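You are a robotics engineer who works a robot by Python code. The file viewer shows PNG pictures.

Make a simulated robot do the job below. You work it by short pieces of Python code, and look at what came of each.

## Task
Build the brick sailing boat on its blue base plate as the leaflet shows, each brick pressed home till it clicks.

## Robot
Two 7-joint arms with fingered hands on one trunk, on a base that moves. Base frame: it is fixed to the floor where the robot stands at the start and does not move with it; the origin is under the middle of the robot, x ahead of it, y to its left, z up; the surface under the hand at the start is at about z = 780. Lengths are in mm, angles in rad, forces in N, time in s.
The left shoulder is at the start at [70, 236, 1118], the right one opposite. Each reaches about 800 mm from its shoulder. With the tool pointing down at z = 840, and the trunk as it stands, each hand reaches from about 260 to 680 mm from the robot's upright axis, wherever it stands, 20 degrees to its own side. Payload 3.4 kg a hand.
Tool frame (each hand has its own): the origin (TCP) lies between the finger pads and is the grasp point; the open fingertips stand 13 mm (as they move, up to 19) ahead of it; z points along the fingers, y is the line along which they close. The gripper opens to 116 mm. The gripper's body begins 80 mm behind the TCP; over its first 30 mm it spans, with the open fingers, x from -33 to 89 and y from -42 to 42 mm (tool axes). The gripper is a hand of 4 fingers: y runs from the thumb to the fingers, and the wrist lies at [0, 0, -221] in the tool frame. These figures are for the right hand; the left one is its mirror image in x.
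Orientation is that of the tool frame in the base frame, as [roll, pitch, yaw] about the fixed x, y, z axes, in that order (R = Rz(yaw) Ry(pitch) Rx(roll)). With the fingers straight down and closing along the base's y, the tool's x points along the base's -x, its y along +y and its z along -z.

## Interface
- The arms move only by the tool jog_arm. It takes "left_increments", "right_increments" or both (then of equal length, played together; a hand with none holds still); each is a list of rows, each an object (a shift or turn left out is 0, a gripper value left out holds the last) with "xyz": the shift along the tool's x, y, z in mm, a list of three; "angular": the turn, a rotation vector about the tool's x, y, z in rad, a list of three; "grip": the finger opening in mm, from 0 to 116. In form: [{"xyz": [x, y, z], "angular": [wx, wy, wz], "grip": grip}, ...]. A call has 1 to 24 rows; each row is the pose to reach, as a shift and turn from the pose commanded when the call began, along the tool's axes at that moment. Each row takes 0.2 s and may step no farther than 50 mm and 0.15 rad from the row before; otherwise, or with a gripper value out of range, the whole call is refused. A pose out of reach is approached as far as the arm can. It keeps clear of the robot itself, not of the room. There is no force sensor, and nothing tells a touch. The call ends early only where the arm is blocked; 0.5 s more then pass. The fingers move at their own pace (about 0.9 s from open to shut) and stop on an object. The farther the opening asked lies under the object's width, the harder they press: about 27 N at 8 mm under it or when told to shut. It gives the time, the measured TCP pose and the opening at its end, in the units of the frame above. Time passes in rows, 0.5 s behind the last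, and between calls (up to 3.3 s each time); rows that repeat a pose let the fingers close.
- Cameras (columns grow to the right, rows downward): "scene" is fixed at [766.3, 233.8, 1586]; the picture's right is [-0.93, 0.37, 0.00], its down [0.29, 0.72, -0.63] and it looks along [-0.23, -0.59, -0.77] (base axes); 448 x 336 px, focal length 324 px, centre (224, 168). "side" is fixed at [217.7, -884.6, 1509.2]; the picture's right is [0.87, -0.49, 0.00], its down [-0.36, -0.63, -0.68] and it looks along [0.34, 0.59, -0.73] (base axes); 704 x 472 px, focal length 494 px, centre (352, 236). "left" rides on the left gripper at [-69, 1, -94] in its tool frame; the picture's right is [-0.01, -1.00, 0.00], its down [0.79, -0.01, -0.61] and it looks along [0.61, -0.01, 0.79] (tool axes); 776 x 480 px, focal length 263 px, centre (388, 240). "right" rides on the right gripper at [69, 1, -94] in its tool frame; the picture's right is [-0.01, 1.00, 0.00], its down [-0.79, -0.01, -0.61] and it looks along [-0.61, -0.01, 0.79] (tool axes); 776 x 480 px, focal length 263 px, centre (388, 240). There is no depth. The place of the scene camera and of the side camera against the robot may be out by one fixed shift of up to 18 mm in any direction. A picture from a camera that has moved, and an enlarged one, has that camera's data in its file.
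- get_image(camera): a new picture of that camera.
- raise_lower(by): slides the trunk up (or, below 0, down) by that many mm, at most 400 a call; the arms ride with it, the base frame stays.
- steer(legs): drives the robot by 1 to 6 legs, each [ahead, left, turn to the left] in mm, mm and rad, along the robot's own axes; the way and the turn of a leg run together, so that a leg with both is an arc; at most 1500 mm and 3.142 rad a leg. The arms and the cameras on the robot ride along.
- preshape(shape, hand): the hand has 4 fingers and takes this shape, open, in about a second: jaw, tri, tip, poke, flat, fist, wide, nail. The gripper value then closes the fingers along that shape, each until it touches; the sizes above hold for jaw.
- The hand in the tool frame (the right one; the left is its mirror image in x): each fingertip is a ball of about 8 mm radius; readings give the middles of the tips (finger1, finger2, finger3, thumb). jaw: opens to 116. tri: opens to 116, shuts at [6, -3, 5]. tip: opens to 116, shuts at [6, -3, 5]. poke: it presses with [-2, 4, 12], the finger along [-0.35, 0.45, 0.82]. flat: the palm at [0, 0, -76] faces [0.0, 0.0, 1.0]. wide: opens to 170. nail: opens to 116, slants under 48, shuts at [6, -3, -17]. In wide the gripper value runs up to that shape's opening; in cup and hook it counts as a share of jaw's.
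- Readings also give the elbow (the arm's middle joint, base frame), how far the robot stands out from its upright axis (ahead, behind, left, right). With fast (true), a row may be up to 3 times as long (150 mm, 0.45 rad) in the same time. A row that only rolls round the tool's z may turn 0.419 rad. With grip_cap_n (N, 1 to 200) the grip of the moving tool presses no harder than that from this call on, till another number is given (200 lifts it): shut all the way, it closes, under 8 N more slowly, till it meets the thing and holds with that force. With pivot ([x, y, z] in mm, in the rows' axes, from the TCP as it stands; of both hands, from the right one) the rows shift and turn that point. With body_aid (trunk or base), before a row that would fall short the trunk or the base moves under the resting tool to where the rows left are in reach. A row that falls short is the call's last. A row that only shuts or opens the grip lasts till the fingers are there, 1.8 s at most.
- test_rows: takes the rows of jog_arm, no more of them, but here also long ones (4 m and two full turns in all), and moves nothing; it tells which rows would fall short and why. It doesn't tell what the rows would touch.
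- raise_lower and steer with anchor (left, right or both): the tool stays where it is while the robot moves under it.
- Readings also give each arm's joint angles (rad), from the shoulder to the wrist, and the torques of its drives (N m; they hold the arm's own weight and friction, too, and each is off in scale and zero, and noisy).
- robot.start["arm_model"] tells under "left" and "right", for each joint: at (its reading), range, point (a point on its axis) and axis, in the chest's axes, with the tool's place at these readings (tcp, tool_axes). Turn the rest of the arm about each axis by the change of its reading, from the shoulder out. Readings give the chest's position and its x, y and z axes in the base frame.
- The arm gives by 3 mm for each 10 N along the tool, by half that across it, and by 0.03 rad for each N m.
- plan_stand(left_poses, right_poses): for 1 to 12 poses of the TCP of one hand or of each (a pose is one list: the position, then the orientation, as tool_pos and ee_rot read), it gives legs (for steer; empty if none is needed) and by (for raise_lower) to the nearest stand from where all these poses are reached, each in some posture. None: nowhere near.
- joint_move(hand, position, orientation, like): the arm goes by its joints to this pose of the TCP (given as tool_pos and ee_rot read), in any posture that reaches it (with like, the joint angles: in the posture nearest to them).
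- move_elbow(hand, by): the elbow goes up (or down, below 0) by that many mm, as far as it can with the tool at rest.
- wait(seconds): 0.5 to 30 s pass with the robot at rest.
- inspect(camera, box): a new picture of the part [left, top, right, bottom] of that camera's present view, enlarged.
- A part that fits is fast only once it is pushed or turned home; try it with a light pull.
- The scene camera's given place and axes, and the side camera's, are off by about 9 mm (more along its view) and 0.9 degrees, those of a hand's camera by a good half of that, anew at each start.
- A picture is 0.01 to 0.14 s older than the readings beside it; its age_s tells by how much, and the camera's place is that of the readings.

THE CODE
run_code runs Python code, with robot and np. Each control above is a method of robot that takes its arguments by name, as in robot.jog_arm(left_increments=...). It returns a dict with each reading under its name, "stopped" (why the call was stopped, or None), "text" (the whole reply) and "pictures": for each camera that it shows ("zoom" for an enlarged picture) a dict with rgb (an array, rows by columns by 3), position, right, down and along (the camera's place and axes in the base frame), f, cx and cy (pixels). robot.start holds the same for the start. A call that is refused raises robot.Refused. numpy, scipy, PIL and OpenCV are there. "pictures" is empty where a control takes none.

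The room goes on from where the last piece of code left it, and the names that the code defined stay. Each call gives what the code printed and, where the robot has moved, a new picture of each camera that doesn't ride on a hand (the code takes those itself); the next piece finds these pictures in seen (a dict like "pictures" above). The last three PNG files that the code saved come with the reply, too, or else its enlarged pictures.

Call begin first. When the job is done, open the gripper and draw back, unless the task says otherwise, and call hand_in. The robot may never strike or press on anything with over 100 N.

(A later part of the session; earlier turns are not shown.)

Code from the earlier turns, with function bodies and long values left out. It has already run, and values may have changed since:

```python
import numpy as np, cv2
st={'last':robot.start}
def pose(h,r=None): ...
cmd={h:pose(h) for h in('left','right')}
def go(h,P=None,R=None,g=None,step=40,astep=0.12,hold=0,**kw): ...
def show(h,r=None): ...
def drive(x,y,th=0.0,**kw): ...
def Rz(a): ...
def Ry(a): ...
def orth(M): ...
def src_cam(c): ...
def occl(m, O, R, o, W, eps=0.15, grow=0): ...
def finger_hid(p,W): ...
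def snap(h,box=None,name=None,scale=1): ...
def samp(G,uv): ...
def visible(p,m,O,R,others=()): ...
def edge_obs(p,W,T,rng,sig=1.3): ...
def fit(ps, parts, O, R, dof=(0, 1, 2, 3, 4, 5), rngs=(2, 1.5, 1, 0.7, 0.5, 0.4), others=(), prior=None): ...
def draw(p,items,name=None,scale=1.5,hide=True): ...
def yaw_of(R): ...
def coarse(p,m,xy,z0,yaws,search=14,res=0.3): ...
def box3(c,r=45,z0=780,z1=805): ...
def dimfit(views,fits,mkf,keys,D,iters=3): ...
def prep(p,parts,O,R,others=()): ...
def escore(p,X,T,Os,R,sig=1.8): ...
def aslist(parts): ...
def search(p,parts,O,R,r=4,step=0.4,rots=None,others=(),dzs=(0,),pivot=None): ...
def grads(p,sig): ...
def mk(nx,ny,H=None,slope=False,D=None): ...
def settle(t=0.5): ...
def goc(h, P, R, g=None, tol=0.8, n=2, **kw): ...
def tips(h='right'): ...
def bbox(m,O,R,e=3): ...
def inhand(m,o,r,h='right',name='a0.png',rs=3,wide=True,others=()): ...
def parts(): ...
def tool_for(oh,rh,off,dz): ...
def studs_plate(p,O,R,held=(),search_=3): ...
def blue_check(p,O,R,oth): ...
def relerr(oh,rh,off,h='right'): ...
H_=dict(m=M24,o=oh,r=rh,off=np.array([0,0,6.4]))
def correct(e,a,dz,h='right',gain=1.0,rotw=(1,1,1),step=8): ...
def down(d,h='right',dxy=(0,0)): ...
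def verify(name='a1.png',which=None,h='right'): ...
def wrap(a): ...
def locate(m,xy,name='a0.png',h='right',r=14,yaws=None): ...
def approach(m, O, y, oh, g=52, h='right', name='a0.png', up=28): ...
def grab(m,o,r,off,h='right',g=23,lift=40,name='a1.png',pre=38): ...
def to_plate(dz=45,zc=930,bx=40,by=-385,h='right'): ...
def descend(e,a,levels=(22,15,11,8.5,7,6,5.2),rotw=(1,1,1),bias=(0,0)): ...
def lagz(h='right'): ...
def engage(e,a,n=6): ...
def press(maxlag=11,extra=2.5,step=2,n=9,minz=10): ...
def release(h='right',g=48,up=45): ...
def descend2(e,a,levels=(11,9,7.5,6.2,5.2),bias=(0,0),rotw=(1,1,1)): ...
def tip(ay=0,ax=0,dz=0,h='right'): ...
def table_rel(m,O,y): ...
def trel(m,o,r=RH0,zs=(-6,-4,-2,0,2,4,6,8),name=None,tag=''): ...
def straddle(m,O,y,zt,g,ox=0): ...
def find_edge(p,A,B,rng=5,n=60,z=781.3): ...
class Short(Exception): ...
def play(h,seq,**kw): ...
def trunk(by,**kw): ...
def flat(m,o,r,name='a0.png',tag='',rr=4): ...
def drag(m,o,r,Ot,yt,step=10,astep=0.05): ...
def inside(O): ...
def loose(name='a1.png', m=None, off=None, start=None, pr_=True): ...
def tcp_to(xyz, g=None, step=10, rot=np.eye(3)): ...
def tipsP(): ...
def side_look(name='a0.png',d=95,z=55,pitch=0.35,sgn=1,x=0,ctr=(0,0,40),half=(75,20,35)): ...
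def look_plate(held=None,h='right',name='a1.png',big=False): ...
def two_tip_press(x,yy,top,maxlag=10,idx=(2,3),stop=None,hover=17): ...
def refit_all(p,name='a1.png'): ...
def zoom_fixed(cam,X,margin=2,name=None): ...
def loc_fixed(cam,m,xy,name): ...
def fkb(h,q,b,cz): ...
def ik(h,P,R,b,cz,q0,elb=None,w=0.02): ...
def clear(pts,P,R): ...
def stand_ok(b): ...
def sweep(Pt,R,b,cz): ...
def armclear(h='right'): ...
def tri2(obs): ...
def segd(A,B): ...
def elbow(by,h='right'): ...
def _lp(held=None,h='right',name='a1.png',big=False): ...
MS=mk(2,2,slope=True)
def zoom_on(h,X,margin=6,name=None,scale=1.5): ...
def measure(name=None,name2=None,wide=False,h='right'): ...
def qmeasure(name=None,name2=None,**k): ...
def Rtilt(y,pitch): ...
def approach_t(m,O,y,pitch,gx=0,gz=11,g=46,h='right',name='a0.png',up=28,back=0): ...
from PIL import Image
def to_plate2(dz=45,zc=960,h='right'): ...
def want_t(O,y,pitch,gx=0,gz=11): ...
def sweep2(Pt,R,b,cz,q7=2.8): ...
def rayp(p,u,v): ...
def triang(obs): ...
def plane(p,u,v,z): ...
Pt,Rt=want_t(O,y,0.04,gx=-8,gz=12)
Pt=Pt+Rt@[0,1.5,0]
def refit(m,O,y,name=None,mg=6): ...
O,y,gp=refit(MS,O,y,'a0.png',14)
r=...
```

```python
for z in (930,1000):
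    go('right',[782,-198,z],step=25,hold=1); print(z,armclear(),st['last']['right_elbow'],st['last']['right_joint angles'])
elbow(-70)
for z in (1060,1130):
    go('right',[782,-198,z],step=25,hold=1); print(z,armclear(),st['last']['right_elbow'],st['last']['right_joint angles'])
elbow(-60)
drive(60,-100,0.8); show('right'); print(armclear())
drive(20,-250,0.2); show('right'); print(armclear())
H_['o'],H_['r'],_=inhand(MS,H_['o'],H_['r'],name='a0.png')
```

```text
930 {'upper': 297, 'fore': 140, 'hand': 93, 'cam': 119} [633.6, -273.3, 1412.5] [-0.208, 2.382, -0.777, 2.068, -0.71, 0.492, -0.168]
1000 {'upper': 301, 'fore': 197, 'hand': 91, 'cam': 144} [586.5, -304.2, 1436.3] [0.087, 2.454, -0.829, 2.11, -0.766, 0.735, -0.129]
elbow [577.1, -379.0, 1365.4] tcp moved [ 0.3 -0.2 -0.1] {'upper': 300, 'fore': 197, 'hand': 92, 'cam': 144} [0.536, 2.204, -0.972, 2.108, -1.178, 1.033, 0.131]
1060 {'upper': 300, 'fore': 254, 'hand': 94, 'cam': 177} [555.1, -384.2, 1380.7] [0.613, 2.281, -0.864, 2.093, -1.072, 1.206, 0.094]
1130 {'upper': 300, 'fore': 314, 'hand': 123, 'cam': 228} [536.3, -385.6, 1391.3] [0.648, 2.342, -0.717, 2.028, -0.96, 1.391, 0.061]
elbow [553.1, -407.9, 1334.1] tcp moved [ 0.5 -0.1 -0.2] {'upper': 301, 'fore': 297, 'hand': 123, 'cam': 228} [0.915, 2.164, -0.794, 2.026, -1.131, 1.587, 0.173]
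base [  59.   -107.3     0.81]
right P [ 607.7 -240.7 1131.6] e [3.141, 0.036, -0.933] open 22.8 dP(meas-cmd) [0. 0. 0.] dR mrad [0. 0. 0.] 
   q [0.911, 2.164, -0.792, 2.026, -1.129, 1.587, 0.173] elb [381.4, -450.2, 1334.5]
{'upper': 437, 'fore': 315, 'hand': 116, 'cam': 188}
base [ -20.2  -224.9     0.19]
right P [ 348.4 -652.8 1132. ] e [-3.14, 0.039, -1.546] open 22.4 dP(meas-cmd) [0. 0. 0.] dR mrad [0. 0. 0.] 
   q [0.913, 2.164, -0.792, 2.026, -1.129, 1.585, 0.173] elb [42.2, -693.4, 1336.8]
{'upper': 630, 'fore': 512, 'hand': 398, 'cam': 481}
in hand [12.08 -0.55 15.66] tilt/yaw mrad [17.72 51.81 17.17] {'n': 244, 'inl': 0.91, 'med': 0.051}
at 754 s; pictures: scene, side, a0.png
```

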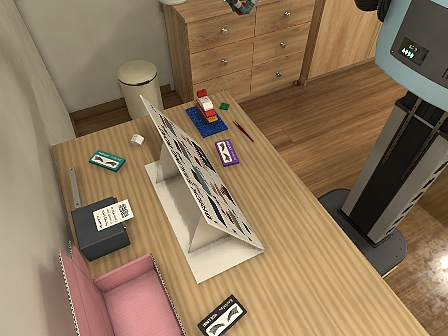

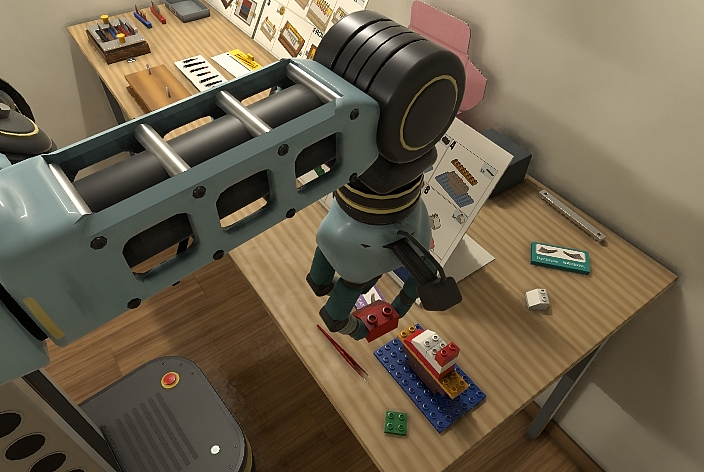

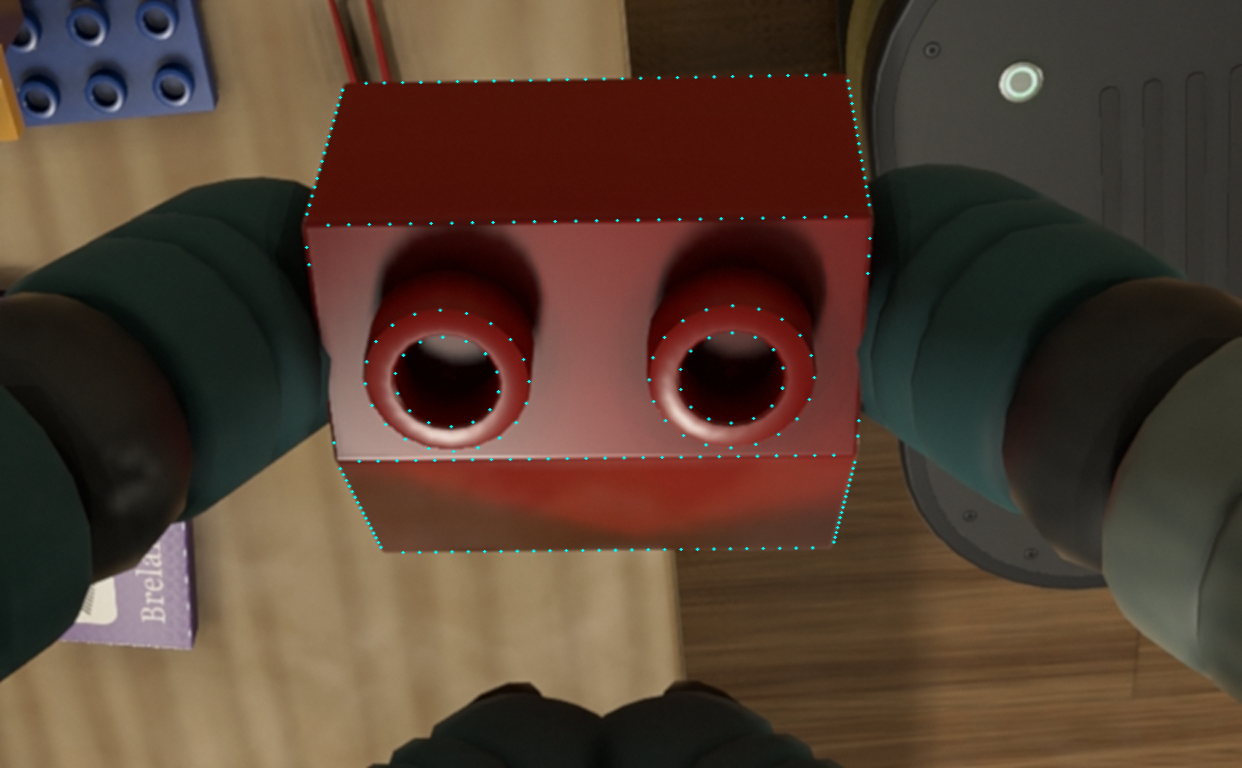

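```python
go('right',[400,-480,1130],Rtilt(1.677,0.05))
drive(0,-130,0.2)
trunk(1080-st['last']['chest position'][2]); show('right')
Od=np.array([420,-350,781.]); Rt=Rz(1.677)@H_['r'].T; Pd=Od-Rt@H_['o']
go('right',Pd+[0,0,100],Rt); goc('right',Pd+[0,0,14],Rt); show('right')
H_['o'],H_['r'],_=inhand(MS,H_['o'],H_['r'],name='a0.png')
Rt=Rz(1.677)@H_['r'].T; Pd=Od-Rt@H_['o']
goc('right',Pd+[0,0,3],Rt,step=5); l0=lagz(); print(pose('right')[0]-Pd,l0)
go('right',cmd['right'][0]+[0,0,-3.5],step=2,hold=1); print(pose('right')[0]-Pd,lagz())
go('right',g=46,hold=1); go('right',cmd['right'][0]+[0,0,8],hold=1)
O,y,gp=refit(MS,Od,1.677,'a1.png',14)
```

```text
base [  -1.6  -130.2     0.21]
chest [0.2, -127.9, 1080.6]
right P [ 422.5 -379.1  972.4] e [-3.142, 0.051, -1.448] open 21.8 dP(meas-cmd) [0. 0. 0.] dR mrad [0. 0. 0.] 
   q [0.867, 1.335, -0.41, 2.131, -1.41, 2.011, 0.831] elb [239.9, -591.7, 1053.2]
right P [ 417.2 -338.1  810.3] e [-3.126, 0.05, -1.482] open 21.8 dP(meas-cmd) [-0.16  0.84  1.23] dR mrad [-2.1   1.51 -0.6 ] 
   q [0.525, 1.339, -0.649, 2.246, -1.78, 1.559, 0.915] elb [225.9, -587.7, 1026.0]
in hand [12.79 -0.59 15.65] tilt/yaw mrad [21.99 63.53 -4.75] {'n': 243, 'inl': 0.86, 'med': 0.05}
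[-0.06 -0.6   2.89] 0.7148484551962611
[-0.86  0.9  -0.31] 1.0148484551963293
brick [ 419.62 -349.31  780.56] 1.675 pinch pt [-7.15  1.23 16.73] 0.83 {'upper': 431, 'fore': 241, 'hand': 134, 'cam': 177} lag [-0.24  0.29 -0.69]
at 768 s; pictures: scene, side, a0.png, a1.png
```

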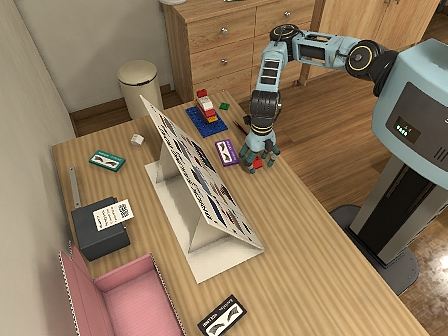

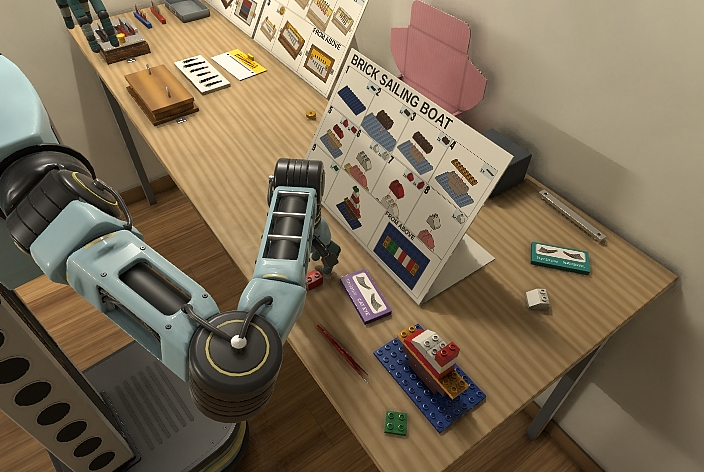

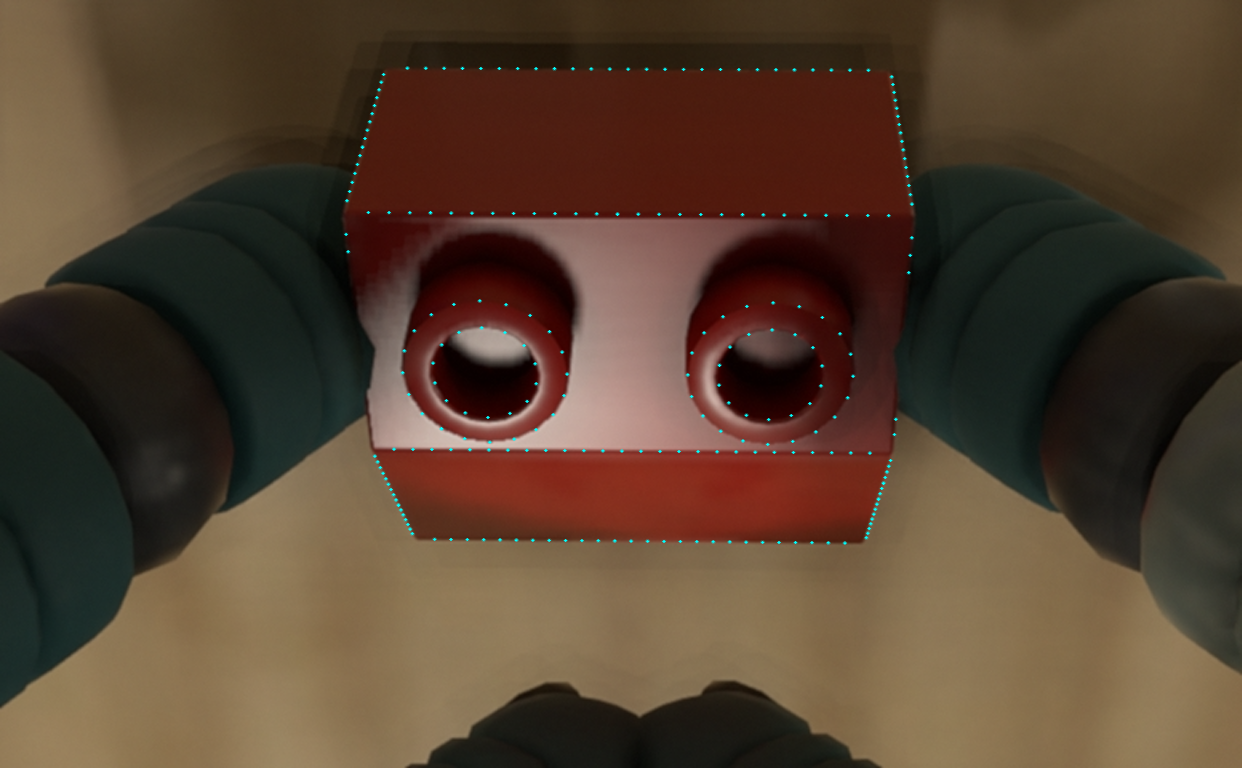

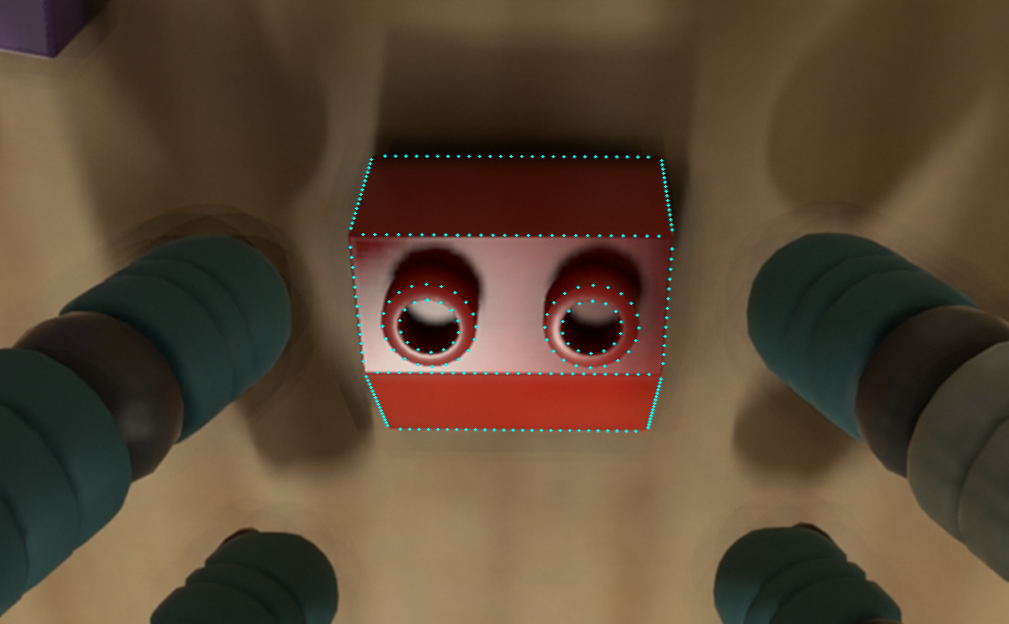

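```python
for dz in (5,0):
    Pw,Rw=want_t(O,y,0.0,gx=-0.5,gz=11.5); P,Rm=pose('right')
    go('right',cmd['right'][0]+(Pw+[0,0,dz]-P),orth(Rw@Rm.T@cmd['right'][1]),step=7,hold=1)
    O,y,gp=refit(MS,O,y,None,14)
P,Rm=pose('right'); o=Rm.T@(O-P); r=Rm.T@Rz(y)
grab(MS,o,r,[0,0,89.6],g=10,lift=40,name='a2.png')
go('right',[430,-370,985]); elbow(60)
drive(40,-385,0.2); show('right')
e,a=to_plate2(45,985)
```

```text
brick [ 419.6  -348.58  780.49] 1.673 pinch pt [-0.18 -0.02 16.56] 0.86 {'upper': 406, 'fore': 235, 'hand': 132, 'cam': 175} lag [-0.33  1.29 -0.55]
brick [ 420.57 -349.37  781.15] 1.673 pinch pt [-0.87 -0.03 10.05] 0.89 {'upper': 404, 'fore': 231, 'hand': 131, 'cam': 173} lag [ 0.75  0.17 -1.44]
   tips [[19.7, 20.4, 3.2], [-19.1, 4.7, -0.5], [-19.4, -5.0, -0.3], [19.1, -19.7, 2.8]] open 24.8
in hand [18.61 -0.42 14.34] tilt/yaw mrad [-29.82  -1.2   -8.91] {'n': 239, 'inl': 0.93, 'med': 0.041}
elbow [232.6, -593.3, 1129.3] tcp moved [0.2 0.5 0.4] {'upper': 473, 'fore': 319, 'hand': 207, 'cam': 259} [2.218, 1.382, -1.862, 2.11, -1.293, 1.806, 0.845]
base [  37.  -390.6    0.2]
right P [ 470.4 -633.1  984.4] e [-3.14, -0.007, -1.477] open 24.1 dP(meas-cmd) [0. 0. 0.] dR mrad [0. 0. 0.] 
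   q [2.215, 1.382, -1.861, 2.11, -1.295, 1.806, 0.845] elb [271.5, -853.2, 1129.7]
right P [ 496.7 -588.7  929.3] e [3.114, 0.005, -1.453] open 24.0 dP(meas-cmd) [-0.73  2.03  0.46] dR mrad [ 5.4  -1.98 -0.77] 
   q [2.044, 1.213, -1.899, 2.035, -1.351, 1.62, 0.878] elb [311.7, -827.0, 1136.4]
in hand [18.56 -0.56 14.54] tilt/yaw mrad [-15.6    0.88  -8.01] {'n': 244, 'inl': 0.89, 'med': 0.028}
plate [ 496.74 -606.2   781.27] yaw 1.6777 tilt [-0.31 -3.99] studs 20 res 0.032 ring-edge diff [-0.05 -0.08  0.34] {'n': 1679, 'inl': 0.51, 'med': 0.109}
  REL pos [-0.55 -2.29 43.78] rot mrad [12.77 -0.01  2.92]
at 782 s; pictures: scene, side, a2.png, a0.png, a1.png
```

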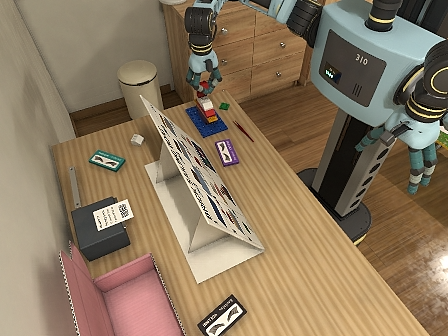

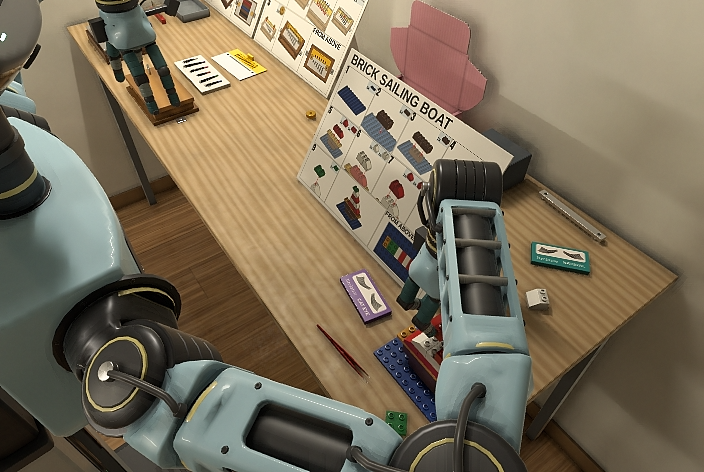

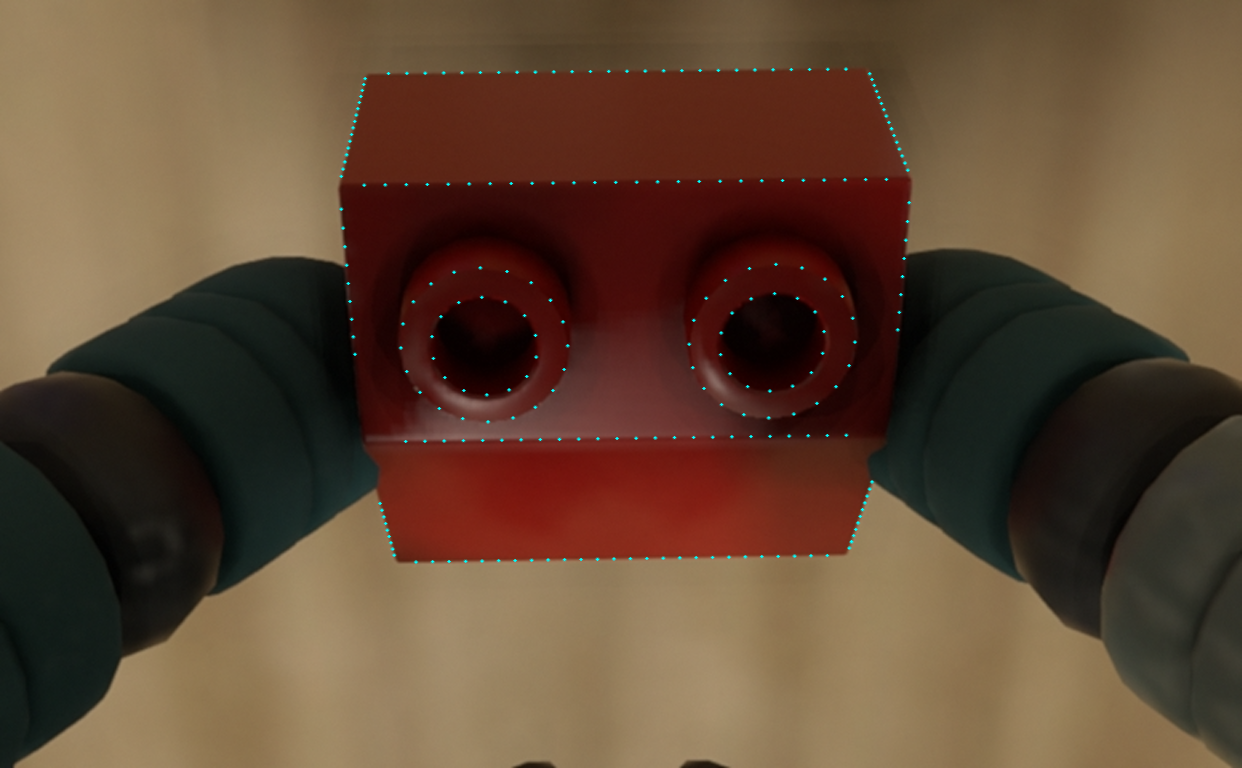

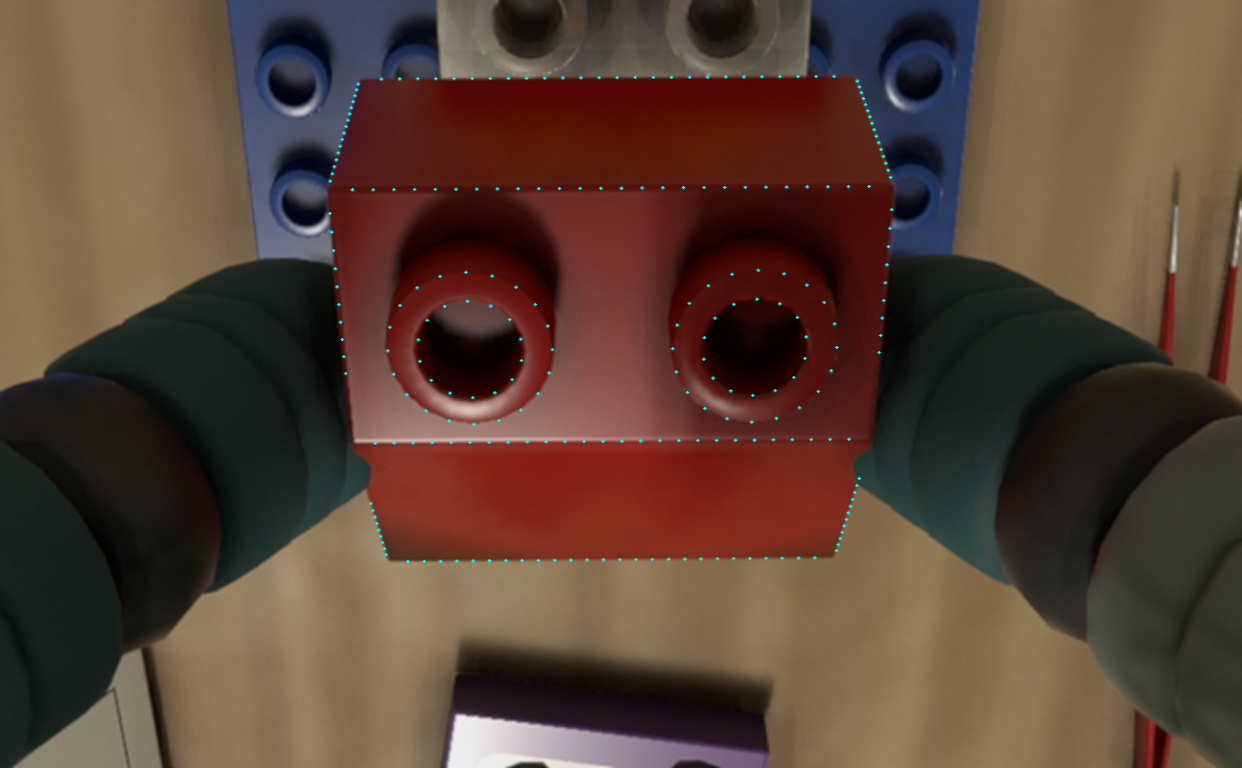

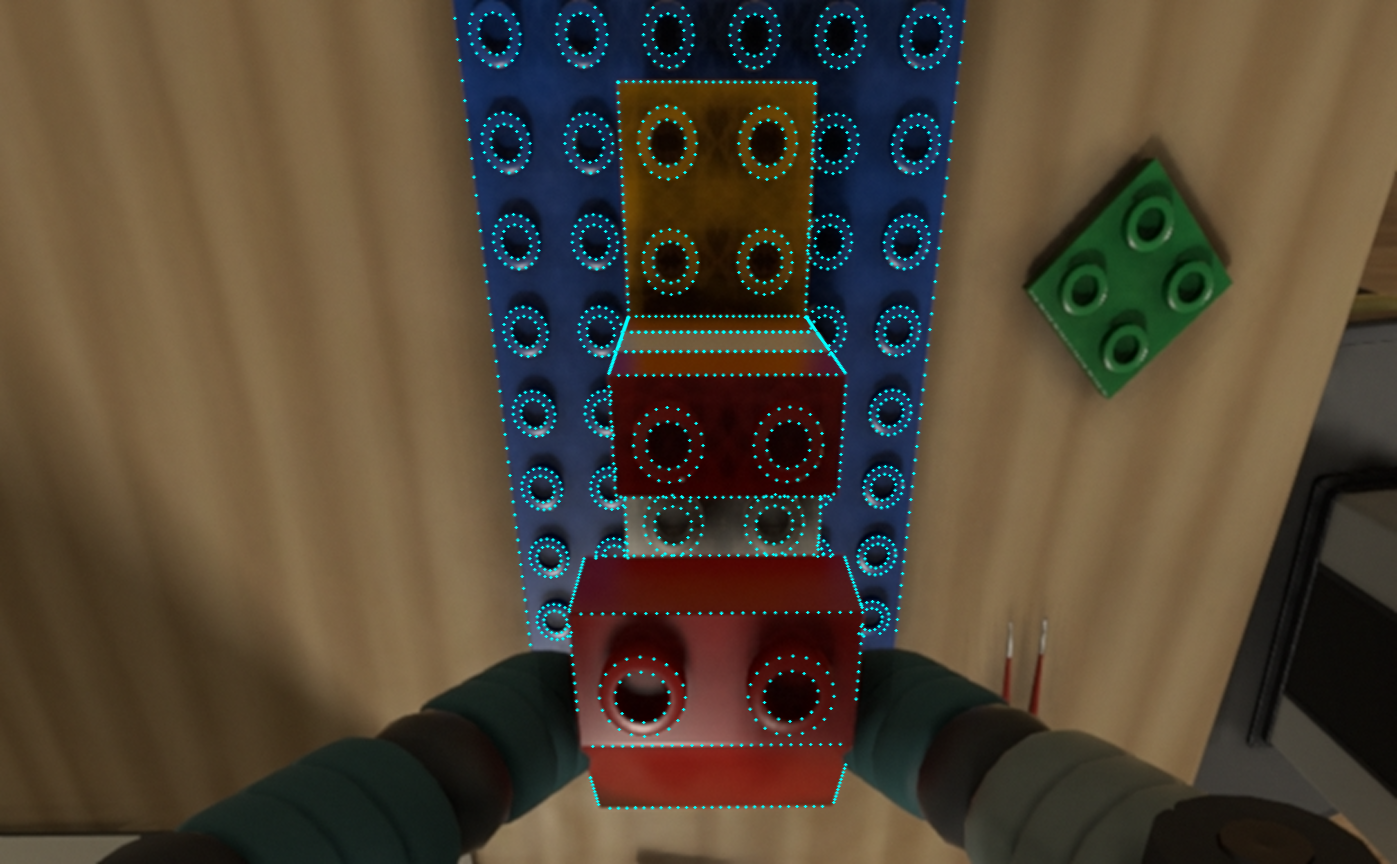

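```python
e,a=descend(e,a,levels=(33,27,20,14),bias=(2.7,0))
e,a=descend2(e,a,levels=(11,9,7.5,6.2,5.2),bias=(0.3,0))
e,a=qmeasure('a1.png','a0.png'); print(tipsP().round(1))
```

```text
rel [ 2.71  0.82 33.7 ] rot [2. 0. 1.] | hand [18.59 -0.56 14.52] [-15.   2.  -8.] | lag 0.5 | plate [ 497.4 -607.9  780.7] inl ['0.52', '0.89'] | tq 7.55
rel [ 1.73  0.12 27.44] rot [ 3. -1.  1.] | hand [18.61 -0.57 14.52] [-14.   3.  -8.] | lag 2.6 | plate [ 497.5 -606.   782.3] inl ['0.58', '0.92'] | tq 7.58
rel [ 2.53 -0.04 20.29] rot [4. 0. 1.] | hand [18.61 -0.57 14.53] [-14.   3.  -9.] | lag 1.1 | plate [ 497.1 -606.7  780.5] inl ['0.57', '0.91'] | tq 7.8
rel [ 2.61  0.25 13.17] rot [ 3. -0.  1.] | hand [18.58 -0.58 14.56] [-14.   3.  -8.] | lag 0.3 | plate [ 497.6 -607.1  780.4] inl ['0.57', '0.92'] | tq 7.62
rel [ 1.23  0.02 11.39] rot [ 3. -3.  1.] | hand [18.51 -0.58 14.61] [-14.   1.  -8.] | lag 1.4 | plate [ 497.5 -605.8  781.2] inl ['0.62', '0.9'] | tq 7.48
rel [-0.23  0.45  9.19] rot [ 2. -1.  0.] | hand [18.59 -0.61 14.54] [-15.   3.  -9.] | lag 2.1 | plate [ 497.9 -607.   781.8] inl ['0.59', '0.91'] | tq 7.44
rel [0.88 1.14 6.58] rot [ 3. -1.  2.] | hand [18.59 -0.58 14.55] [-14.   2.  -8.] | lag 0.4 | plate [ 496.  -607.3  781. ] inl ['0.57', '0.9'] | tq 7.71
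rel [-0.25 -0.2   5.99] rot [ 2. -0.  0.] | hand [18.62 -0.6  14.48] [-15.   3.  -9.] | lag -0.1 | plate [ 498.5 -606.8  780.7] inl ['0.58', '0.89'] | tq 7.89
rel [ 0.   -0.7   5.59] rot [ 7. -7. 11.] | hand [18.29 -0.71 14.43] [-10.  -3.   4.] | lag 0.8 | plate [ 497.5 -607.1  781.3] inl ['0.56', '0.9'] | tq 7.73
rel [ 0.01 -0.68  5.62] rot [ 7. -7. 12.] | hand [18.31 -0.7  14.4 ] [-10.  -3.   4.] | lag 0.8 | plate [ 497.5 -607.2  781.3] inl ['0.57', '0.91'] | tq 7.73
[[ -1.1  19.4 105.8]
 [ 37.3   4.8 110.3]
 [ 37.7  -4.9 110. ]
 [  0.5 -19.8 105.4]]
at 788 s; pictures: scene, side, a1.png, a0.png
```

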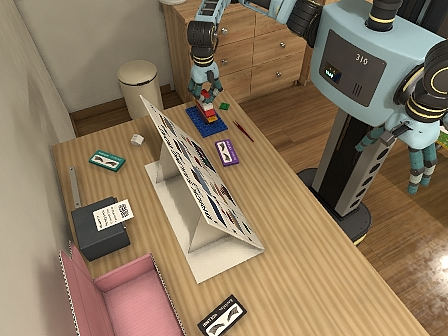

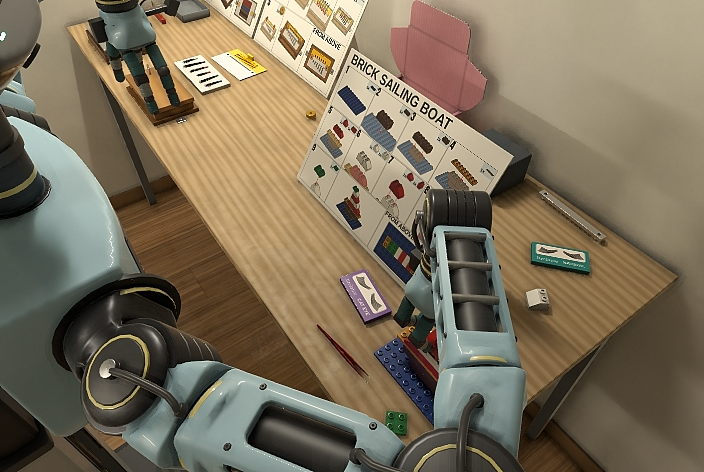

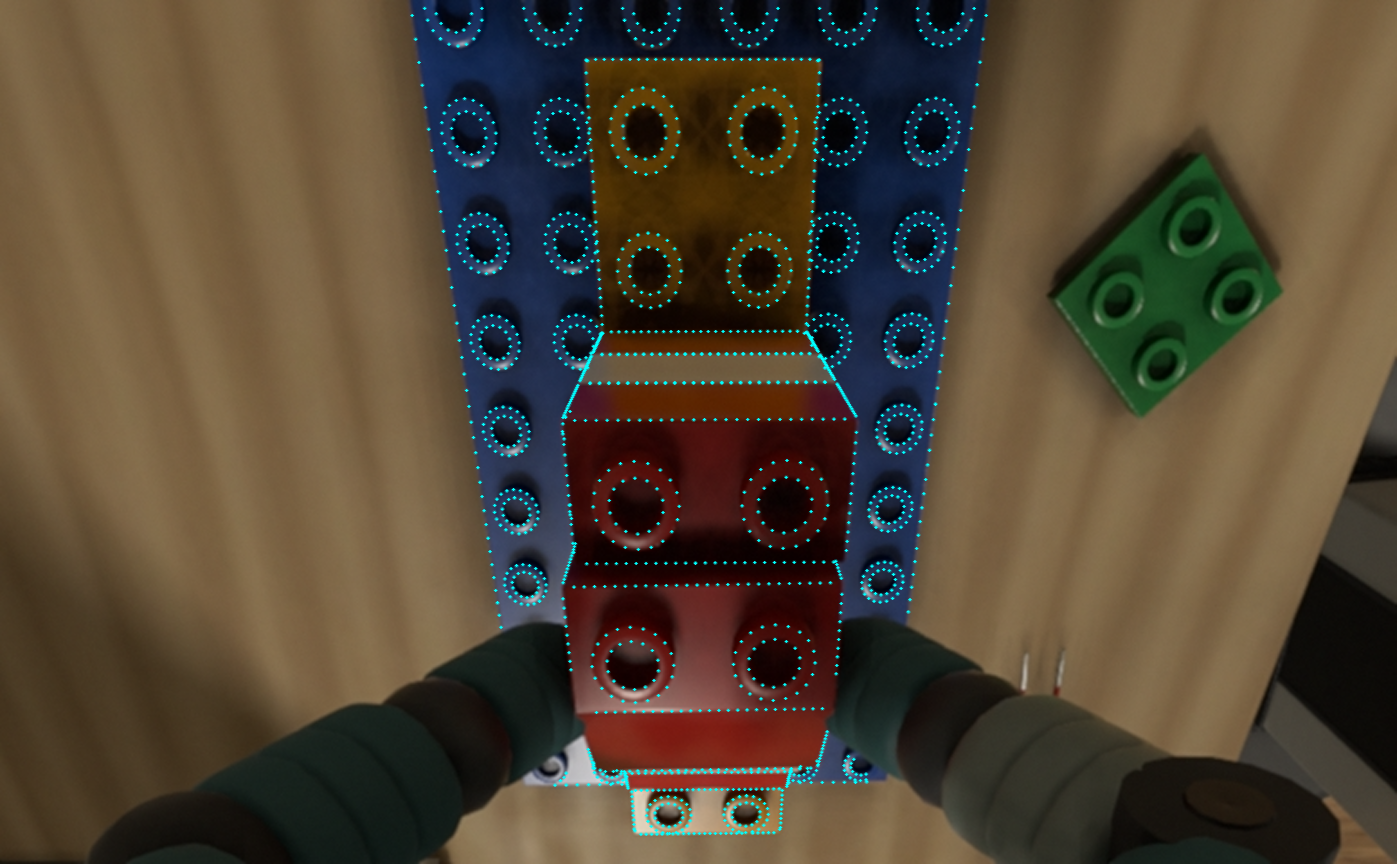

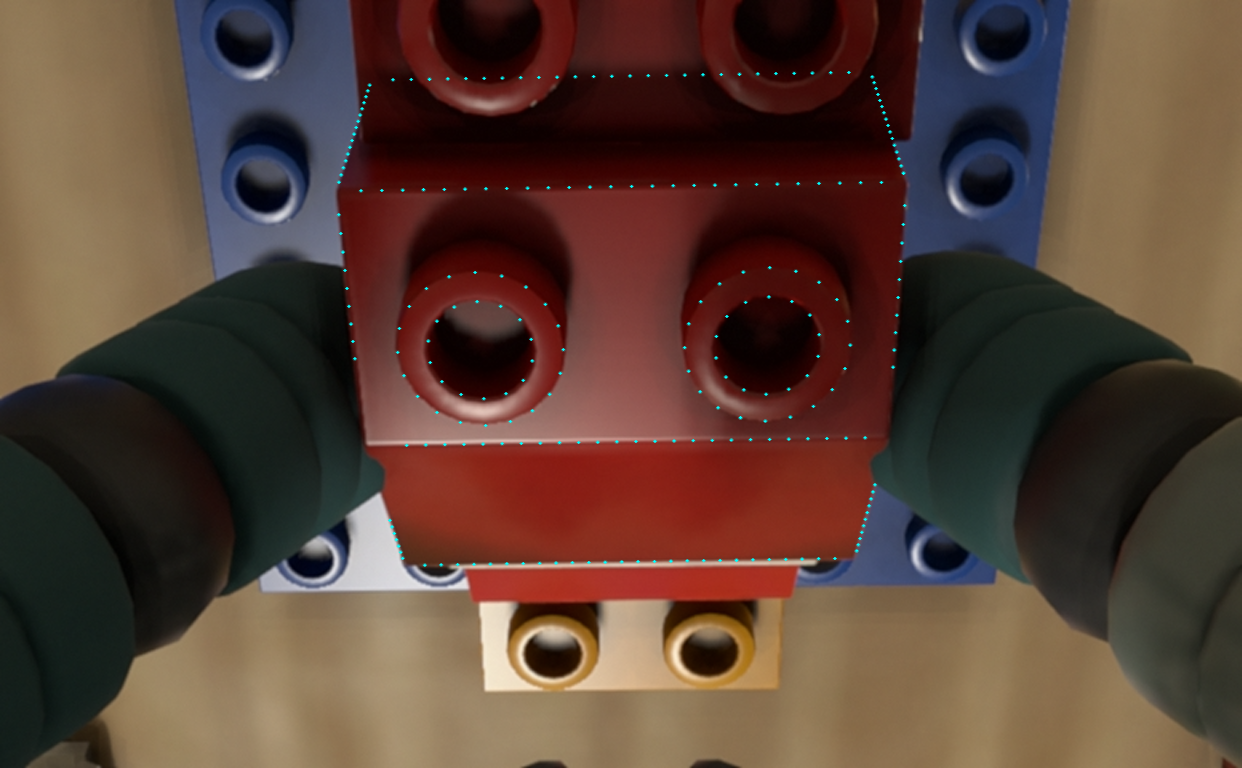

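```python
e,a=descend2(e,a,levels=(5.2,),bias=(0.3,0))
e,a=engage(e,a,n=5)
```

```text
rel [1.48 0.01 4.89] rot [  9. -18.  28.] | hand [17.87 -0.76 14.43] [ -8. -15.  20.] | lag 1.2 | plate [ 497.6 -607.4  781.9] inl ['0.55', '0.92'] | tq 8.1
rel [ 0.56 -0.47  3.94] rot [ 8. -5. 28.] | hand [18.06 -0.75 14.3 ] [-8. -1. 21.] | lag 1.0 | plate [ 497.5 -607.4  781.7] inl ['0.56', '0.92'] | tq 7.21
rel [ 0.57 -0.47  3.89] rot [ 9. -2. 28.] | hand [18.06 -0.75 14.32] [-8.  1. 21.] | lag 2.0 | plate [ 497.5 -607.5  781.8] inl ['0.58', '0.92'] | tq 7.67
rel [-0.04 -0.03  3.4 ] rot [ 9. -2. 16.] | hand [18.13 -0.81 14.14] [-7.  0. 13.] | lag 2.5 | plate [ 497.9 -607.1  782. ] inl ['0.57', '0.92'] | tq 6.85
at 791 s; pictures: scene, side, 1571_zoom.png, 1573_zoom.png, 1574_zoom.png
```

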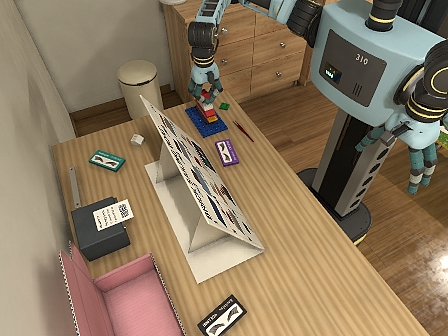

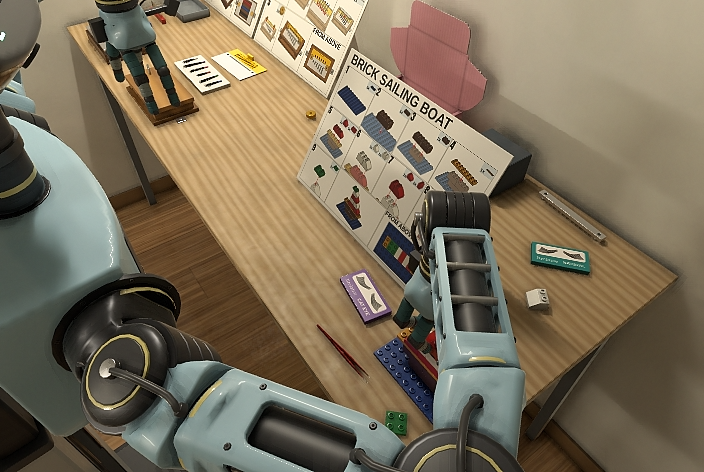

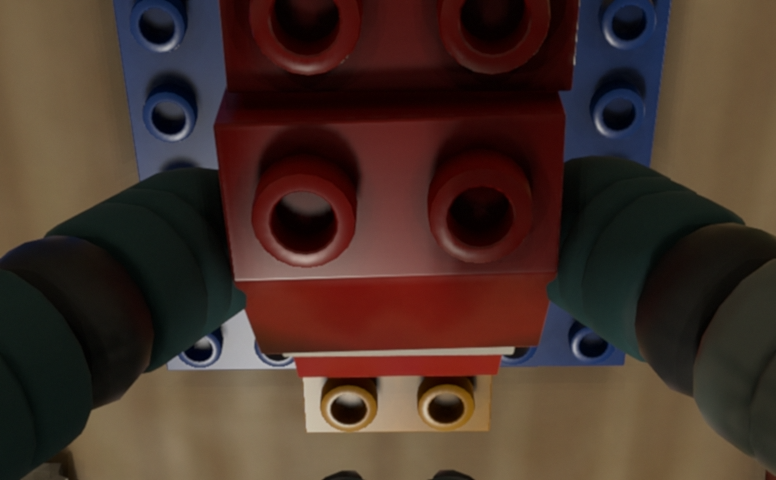

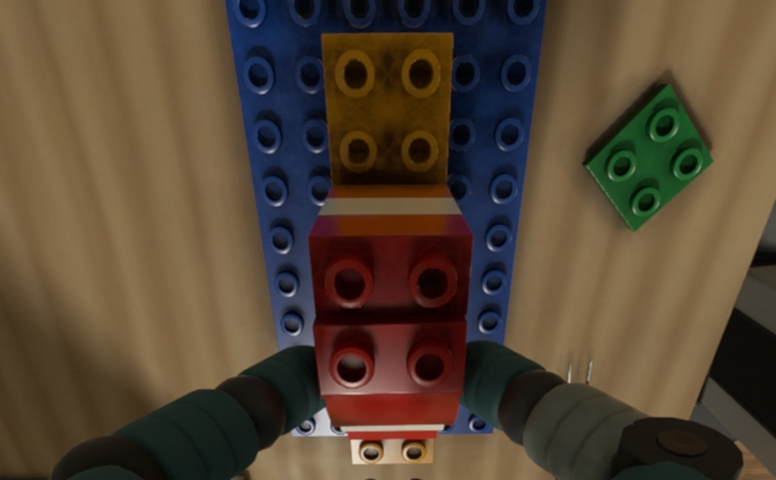

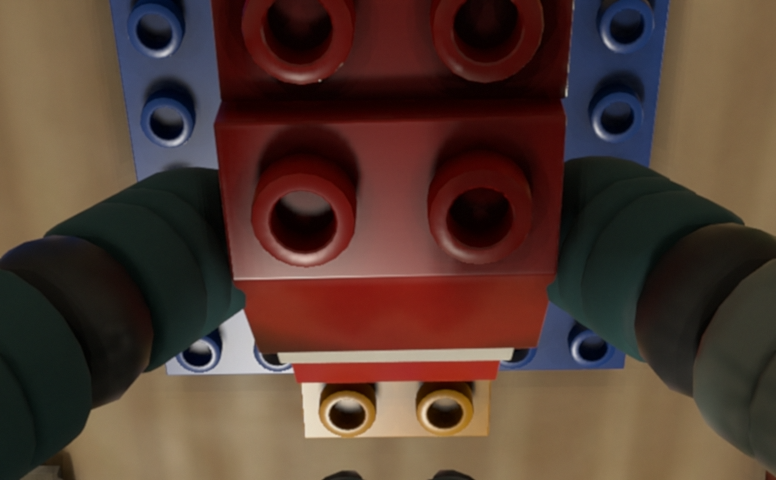

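```python
Ob=cmd['right'][0]+cmd['right'][1]@H_['o']; R2=Rz(-0.012)@cmd['right'][1]
go('right',Ob-R2@H_['o']-[0,0,0.5],R2,hold=1); e,a=qmeasure()
st['lag0']=1.0
e,a=press(step=1.5,n=10)
e,a=qmeasure('a1.png','a0.png')
```

```text
rel [ 0.02 -0.05  3.23] rot [13. -6.  2.] | hand [18.08 -0.72 14.16] [-5. -6. 20.] | lag 2.8 | plate [ 497.6 -607.1  781.9] inl ['0.56', '0.93'] | tq 7.58
rel [-0.04 -0.    2.96] rot [ 9. -1. -6.] | hand [18.54 -0.85 13.91] [-5. -5.  4.] | lag 3.4 | plate [ 497.8 -607.7  781.7] inl ['0.56', '0.91'] | tq 6.87
rel [-0.06 -0.01  2.72] rot [17.  6. -6.] | hand [18.65 -1.09 13.54] [ 4. -0.  5.] | lag 4.1 | plate [ 498.2 -607.8  781.5] inl ['0.55', '0.92'] | tq 5.67
rel [-0.07 -0.01  2.51] rot [21.  4. -6.] | hand [18.61 -0.96 13.34] [ 9. -4.  6.] | lag 5.2 | plate [ 498.  -608.   781.6] inl ['0.56', '0.92'] | tq 5.03
rel [-0.07 -0.01  0.52] rot [22. 13. -6.] | hand [18.79 -1.03 13.41] [10.  7.  5.] | lag 4.9 | plate [ 497.  -607.8  781.6] inl ['0.56', '0.91'] | tq 5.27
rel [-0.03 -0.03 -0.11] rot [14.  6. -6.] | hand [18.62 -0.99 13.28] [ 3. -2.  6.] | lag 5.4 | plate [ 497.8 -607.7  781.5] inl ['0.55', '0.95'] | tq 4.56
rel [ 0.01 -0.04 -0.32] rot [ 2.  7. -7.] | hand [18.62 -0.95 12.99] [-6. -4.  5.] | lag 6.9 | plate [ 497.5 -606.7  781. ] inl ['0.58', '0.94'] | tq 3.01
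rel [ 0.01 -0.04 -0.35] rot [ 2.  7. -7.] | hand [18.63 -0.95 12.99] [-6. -4.  5.] | lag 6.9 | plate [ 497.5 -606.7  781. ] inl ['0.58', '0.94'] | tq 3.01
at 798 s; pictures: scene, side, a1.png, a0.png
```

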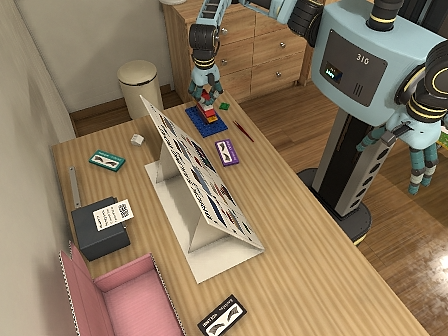

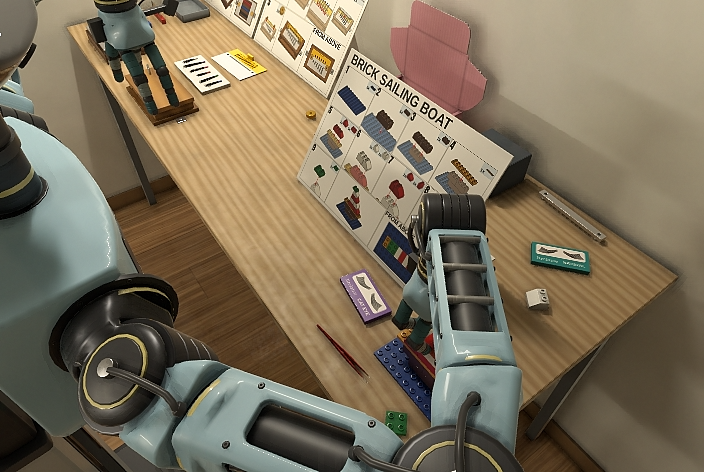

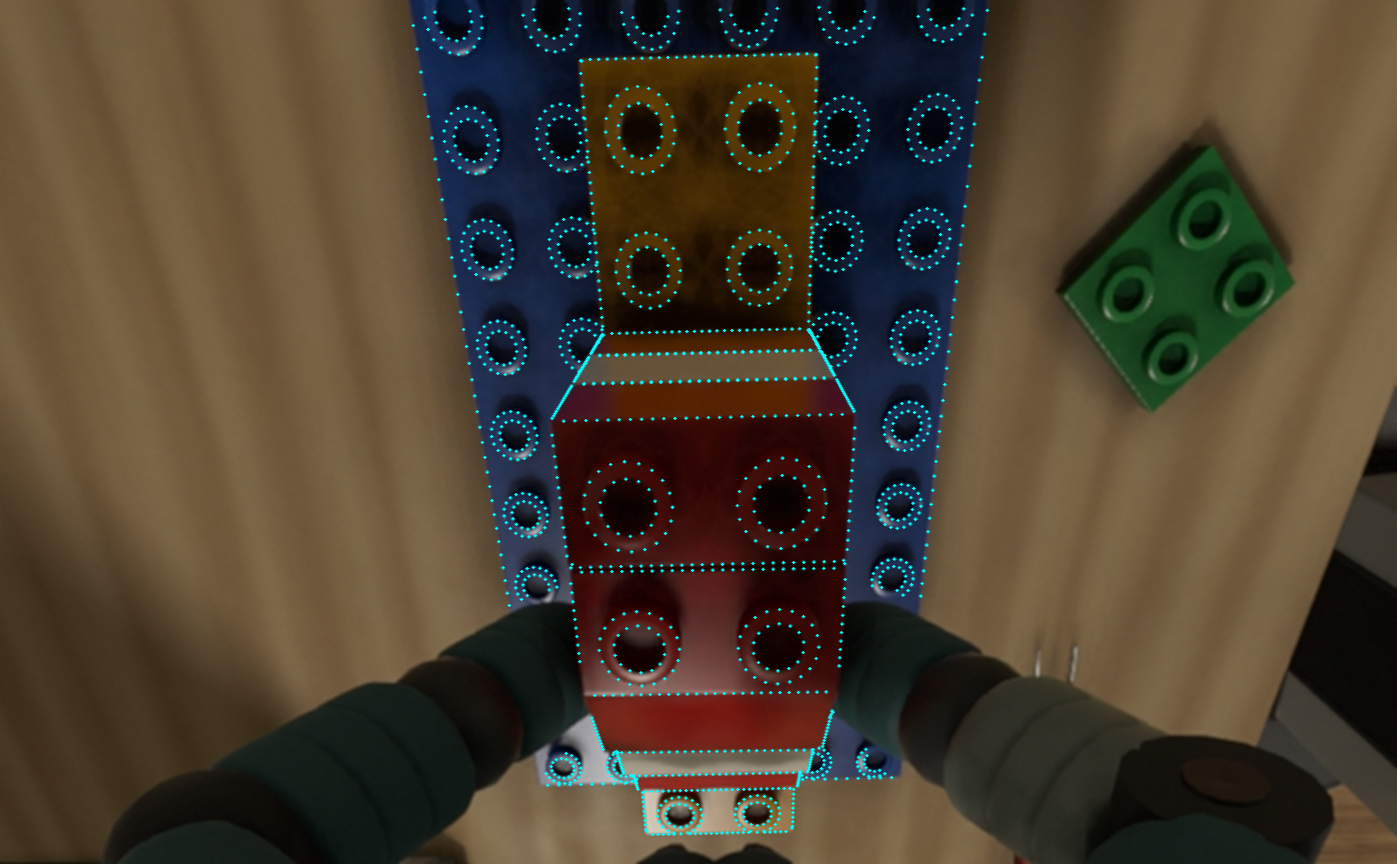

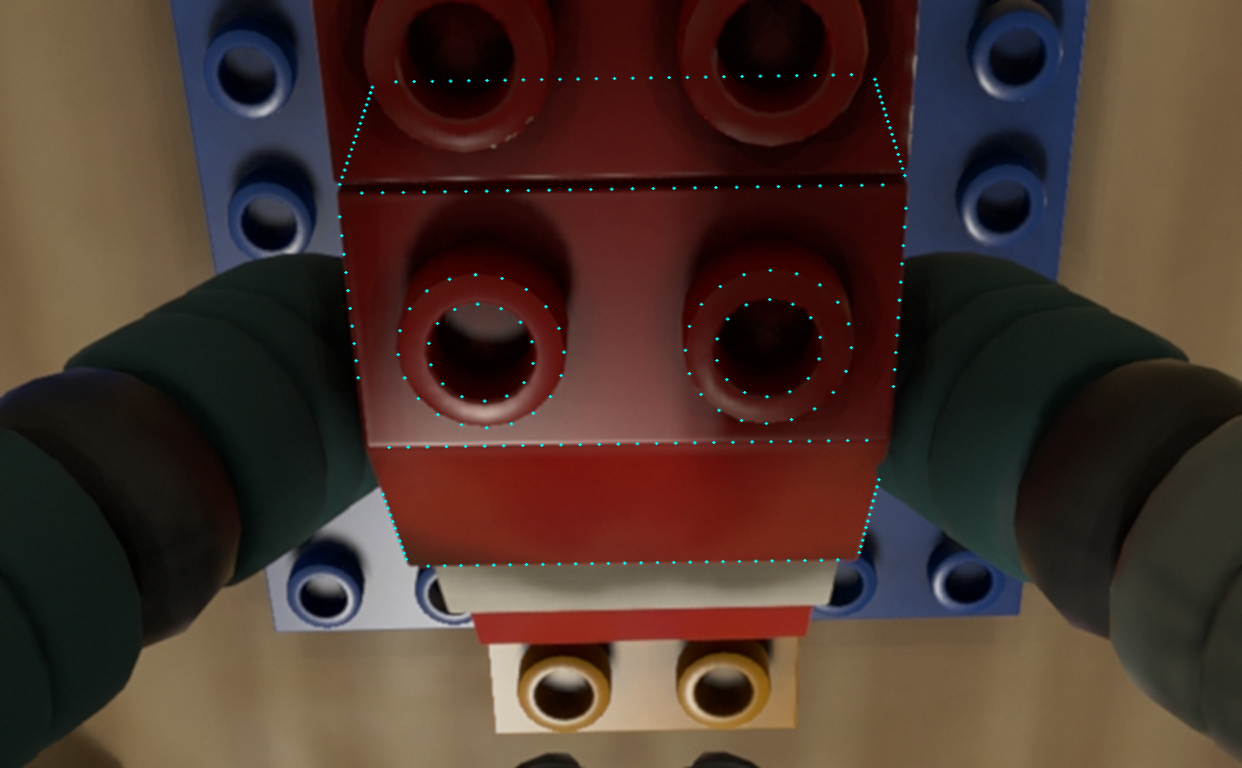

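```python
release(up=60)
go('right',[520,-660,990],Rtilt(1.677,0.0),g=50)
print(stand_ok(np.array([190,-385,0.3])))
drive(190,-385,0.3); show('right'); print(armclear())
go('right',[730,-620,930],Rtilt(2.6,0.0),hold=1); show('right'); print(armclear())
snap('right',None,'a2.png')
O,y=locate(MS,(750,-592))
```

```text
rel [ 0.02 -0.04 -0.35] rot [ 3.  7. -7.] | hand [18.57 -0.95 13.56] [-8. -1.  4.] | lag 4.3 | plate [ 498.3 -608.1  782.2] inl ['0.56', '0.93'] | tq 6.08
   tips [[18.3, 32.1, 4.6], [-19.9, 30.9, 4.6], [-18.8, -30.5, 3.8], [19.1, -32.0, 4.7]] open 47.1
plate [ 498.31 -606.98  780.91] yaw 1.6837 tilt [ 1.81 -0.02] studs 29 res 0.049 ring-edge diff [-0.08 -0.06  0.28] {'n': 2455, 'inl': 0.48, 'med': 0.118}
part 9 off [-0.31 -0.02  0.29] rot [ 3. 11. -8.] {'n': 211, 'inl': 0.91, 'med': 0.035}
(np.float64(80.735685149488), np.float64(167.65714161898558))
base [ 195.6 -372.8    0.3]
right P [ 700.  -596.2  988.7] e [3.139, 0.005, -1.367] open 49.5 dP(meas-cmd) [0. 0. 0.] dR mrad [0. 0. 0.] 
   q [2.124, 1.326, -1.808, 1.888, -1.347, 1.812, 0.668] elb [488.2, -804.9, 1132.4]
{'upper': 356, 'fore': 196, 'hand': 110, 'cam': 176}
right P [ 729.1 -620.9  930.7] e [3.137, -0.002, -0.539] open 49.5 dP(meas-cmd) [-0.9 -0.9  0.7] dR mrad [-4.97  0.65  2.59] 
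   q [1.965, 1.349, -1.819, 1.81, -1.459, 1.686, -0.276] elb [491.1, -808.5, 1116.4]
{'upper': 356, 'fore': 171, 'hand': 136, 'cam': 166}
found [ 747.09 -585.41  781.05] yaw 2.572 ring 0.70 [0.446, 0.701] {'n': 294, 'inl': 0.8, 'med': 0.052}
at 807 s; pictures: scene, side, a1.png, a2.png, a0.png
```

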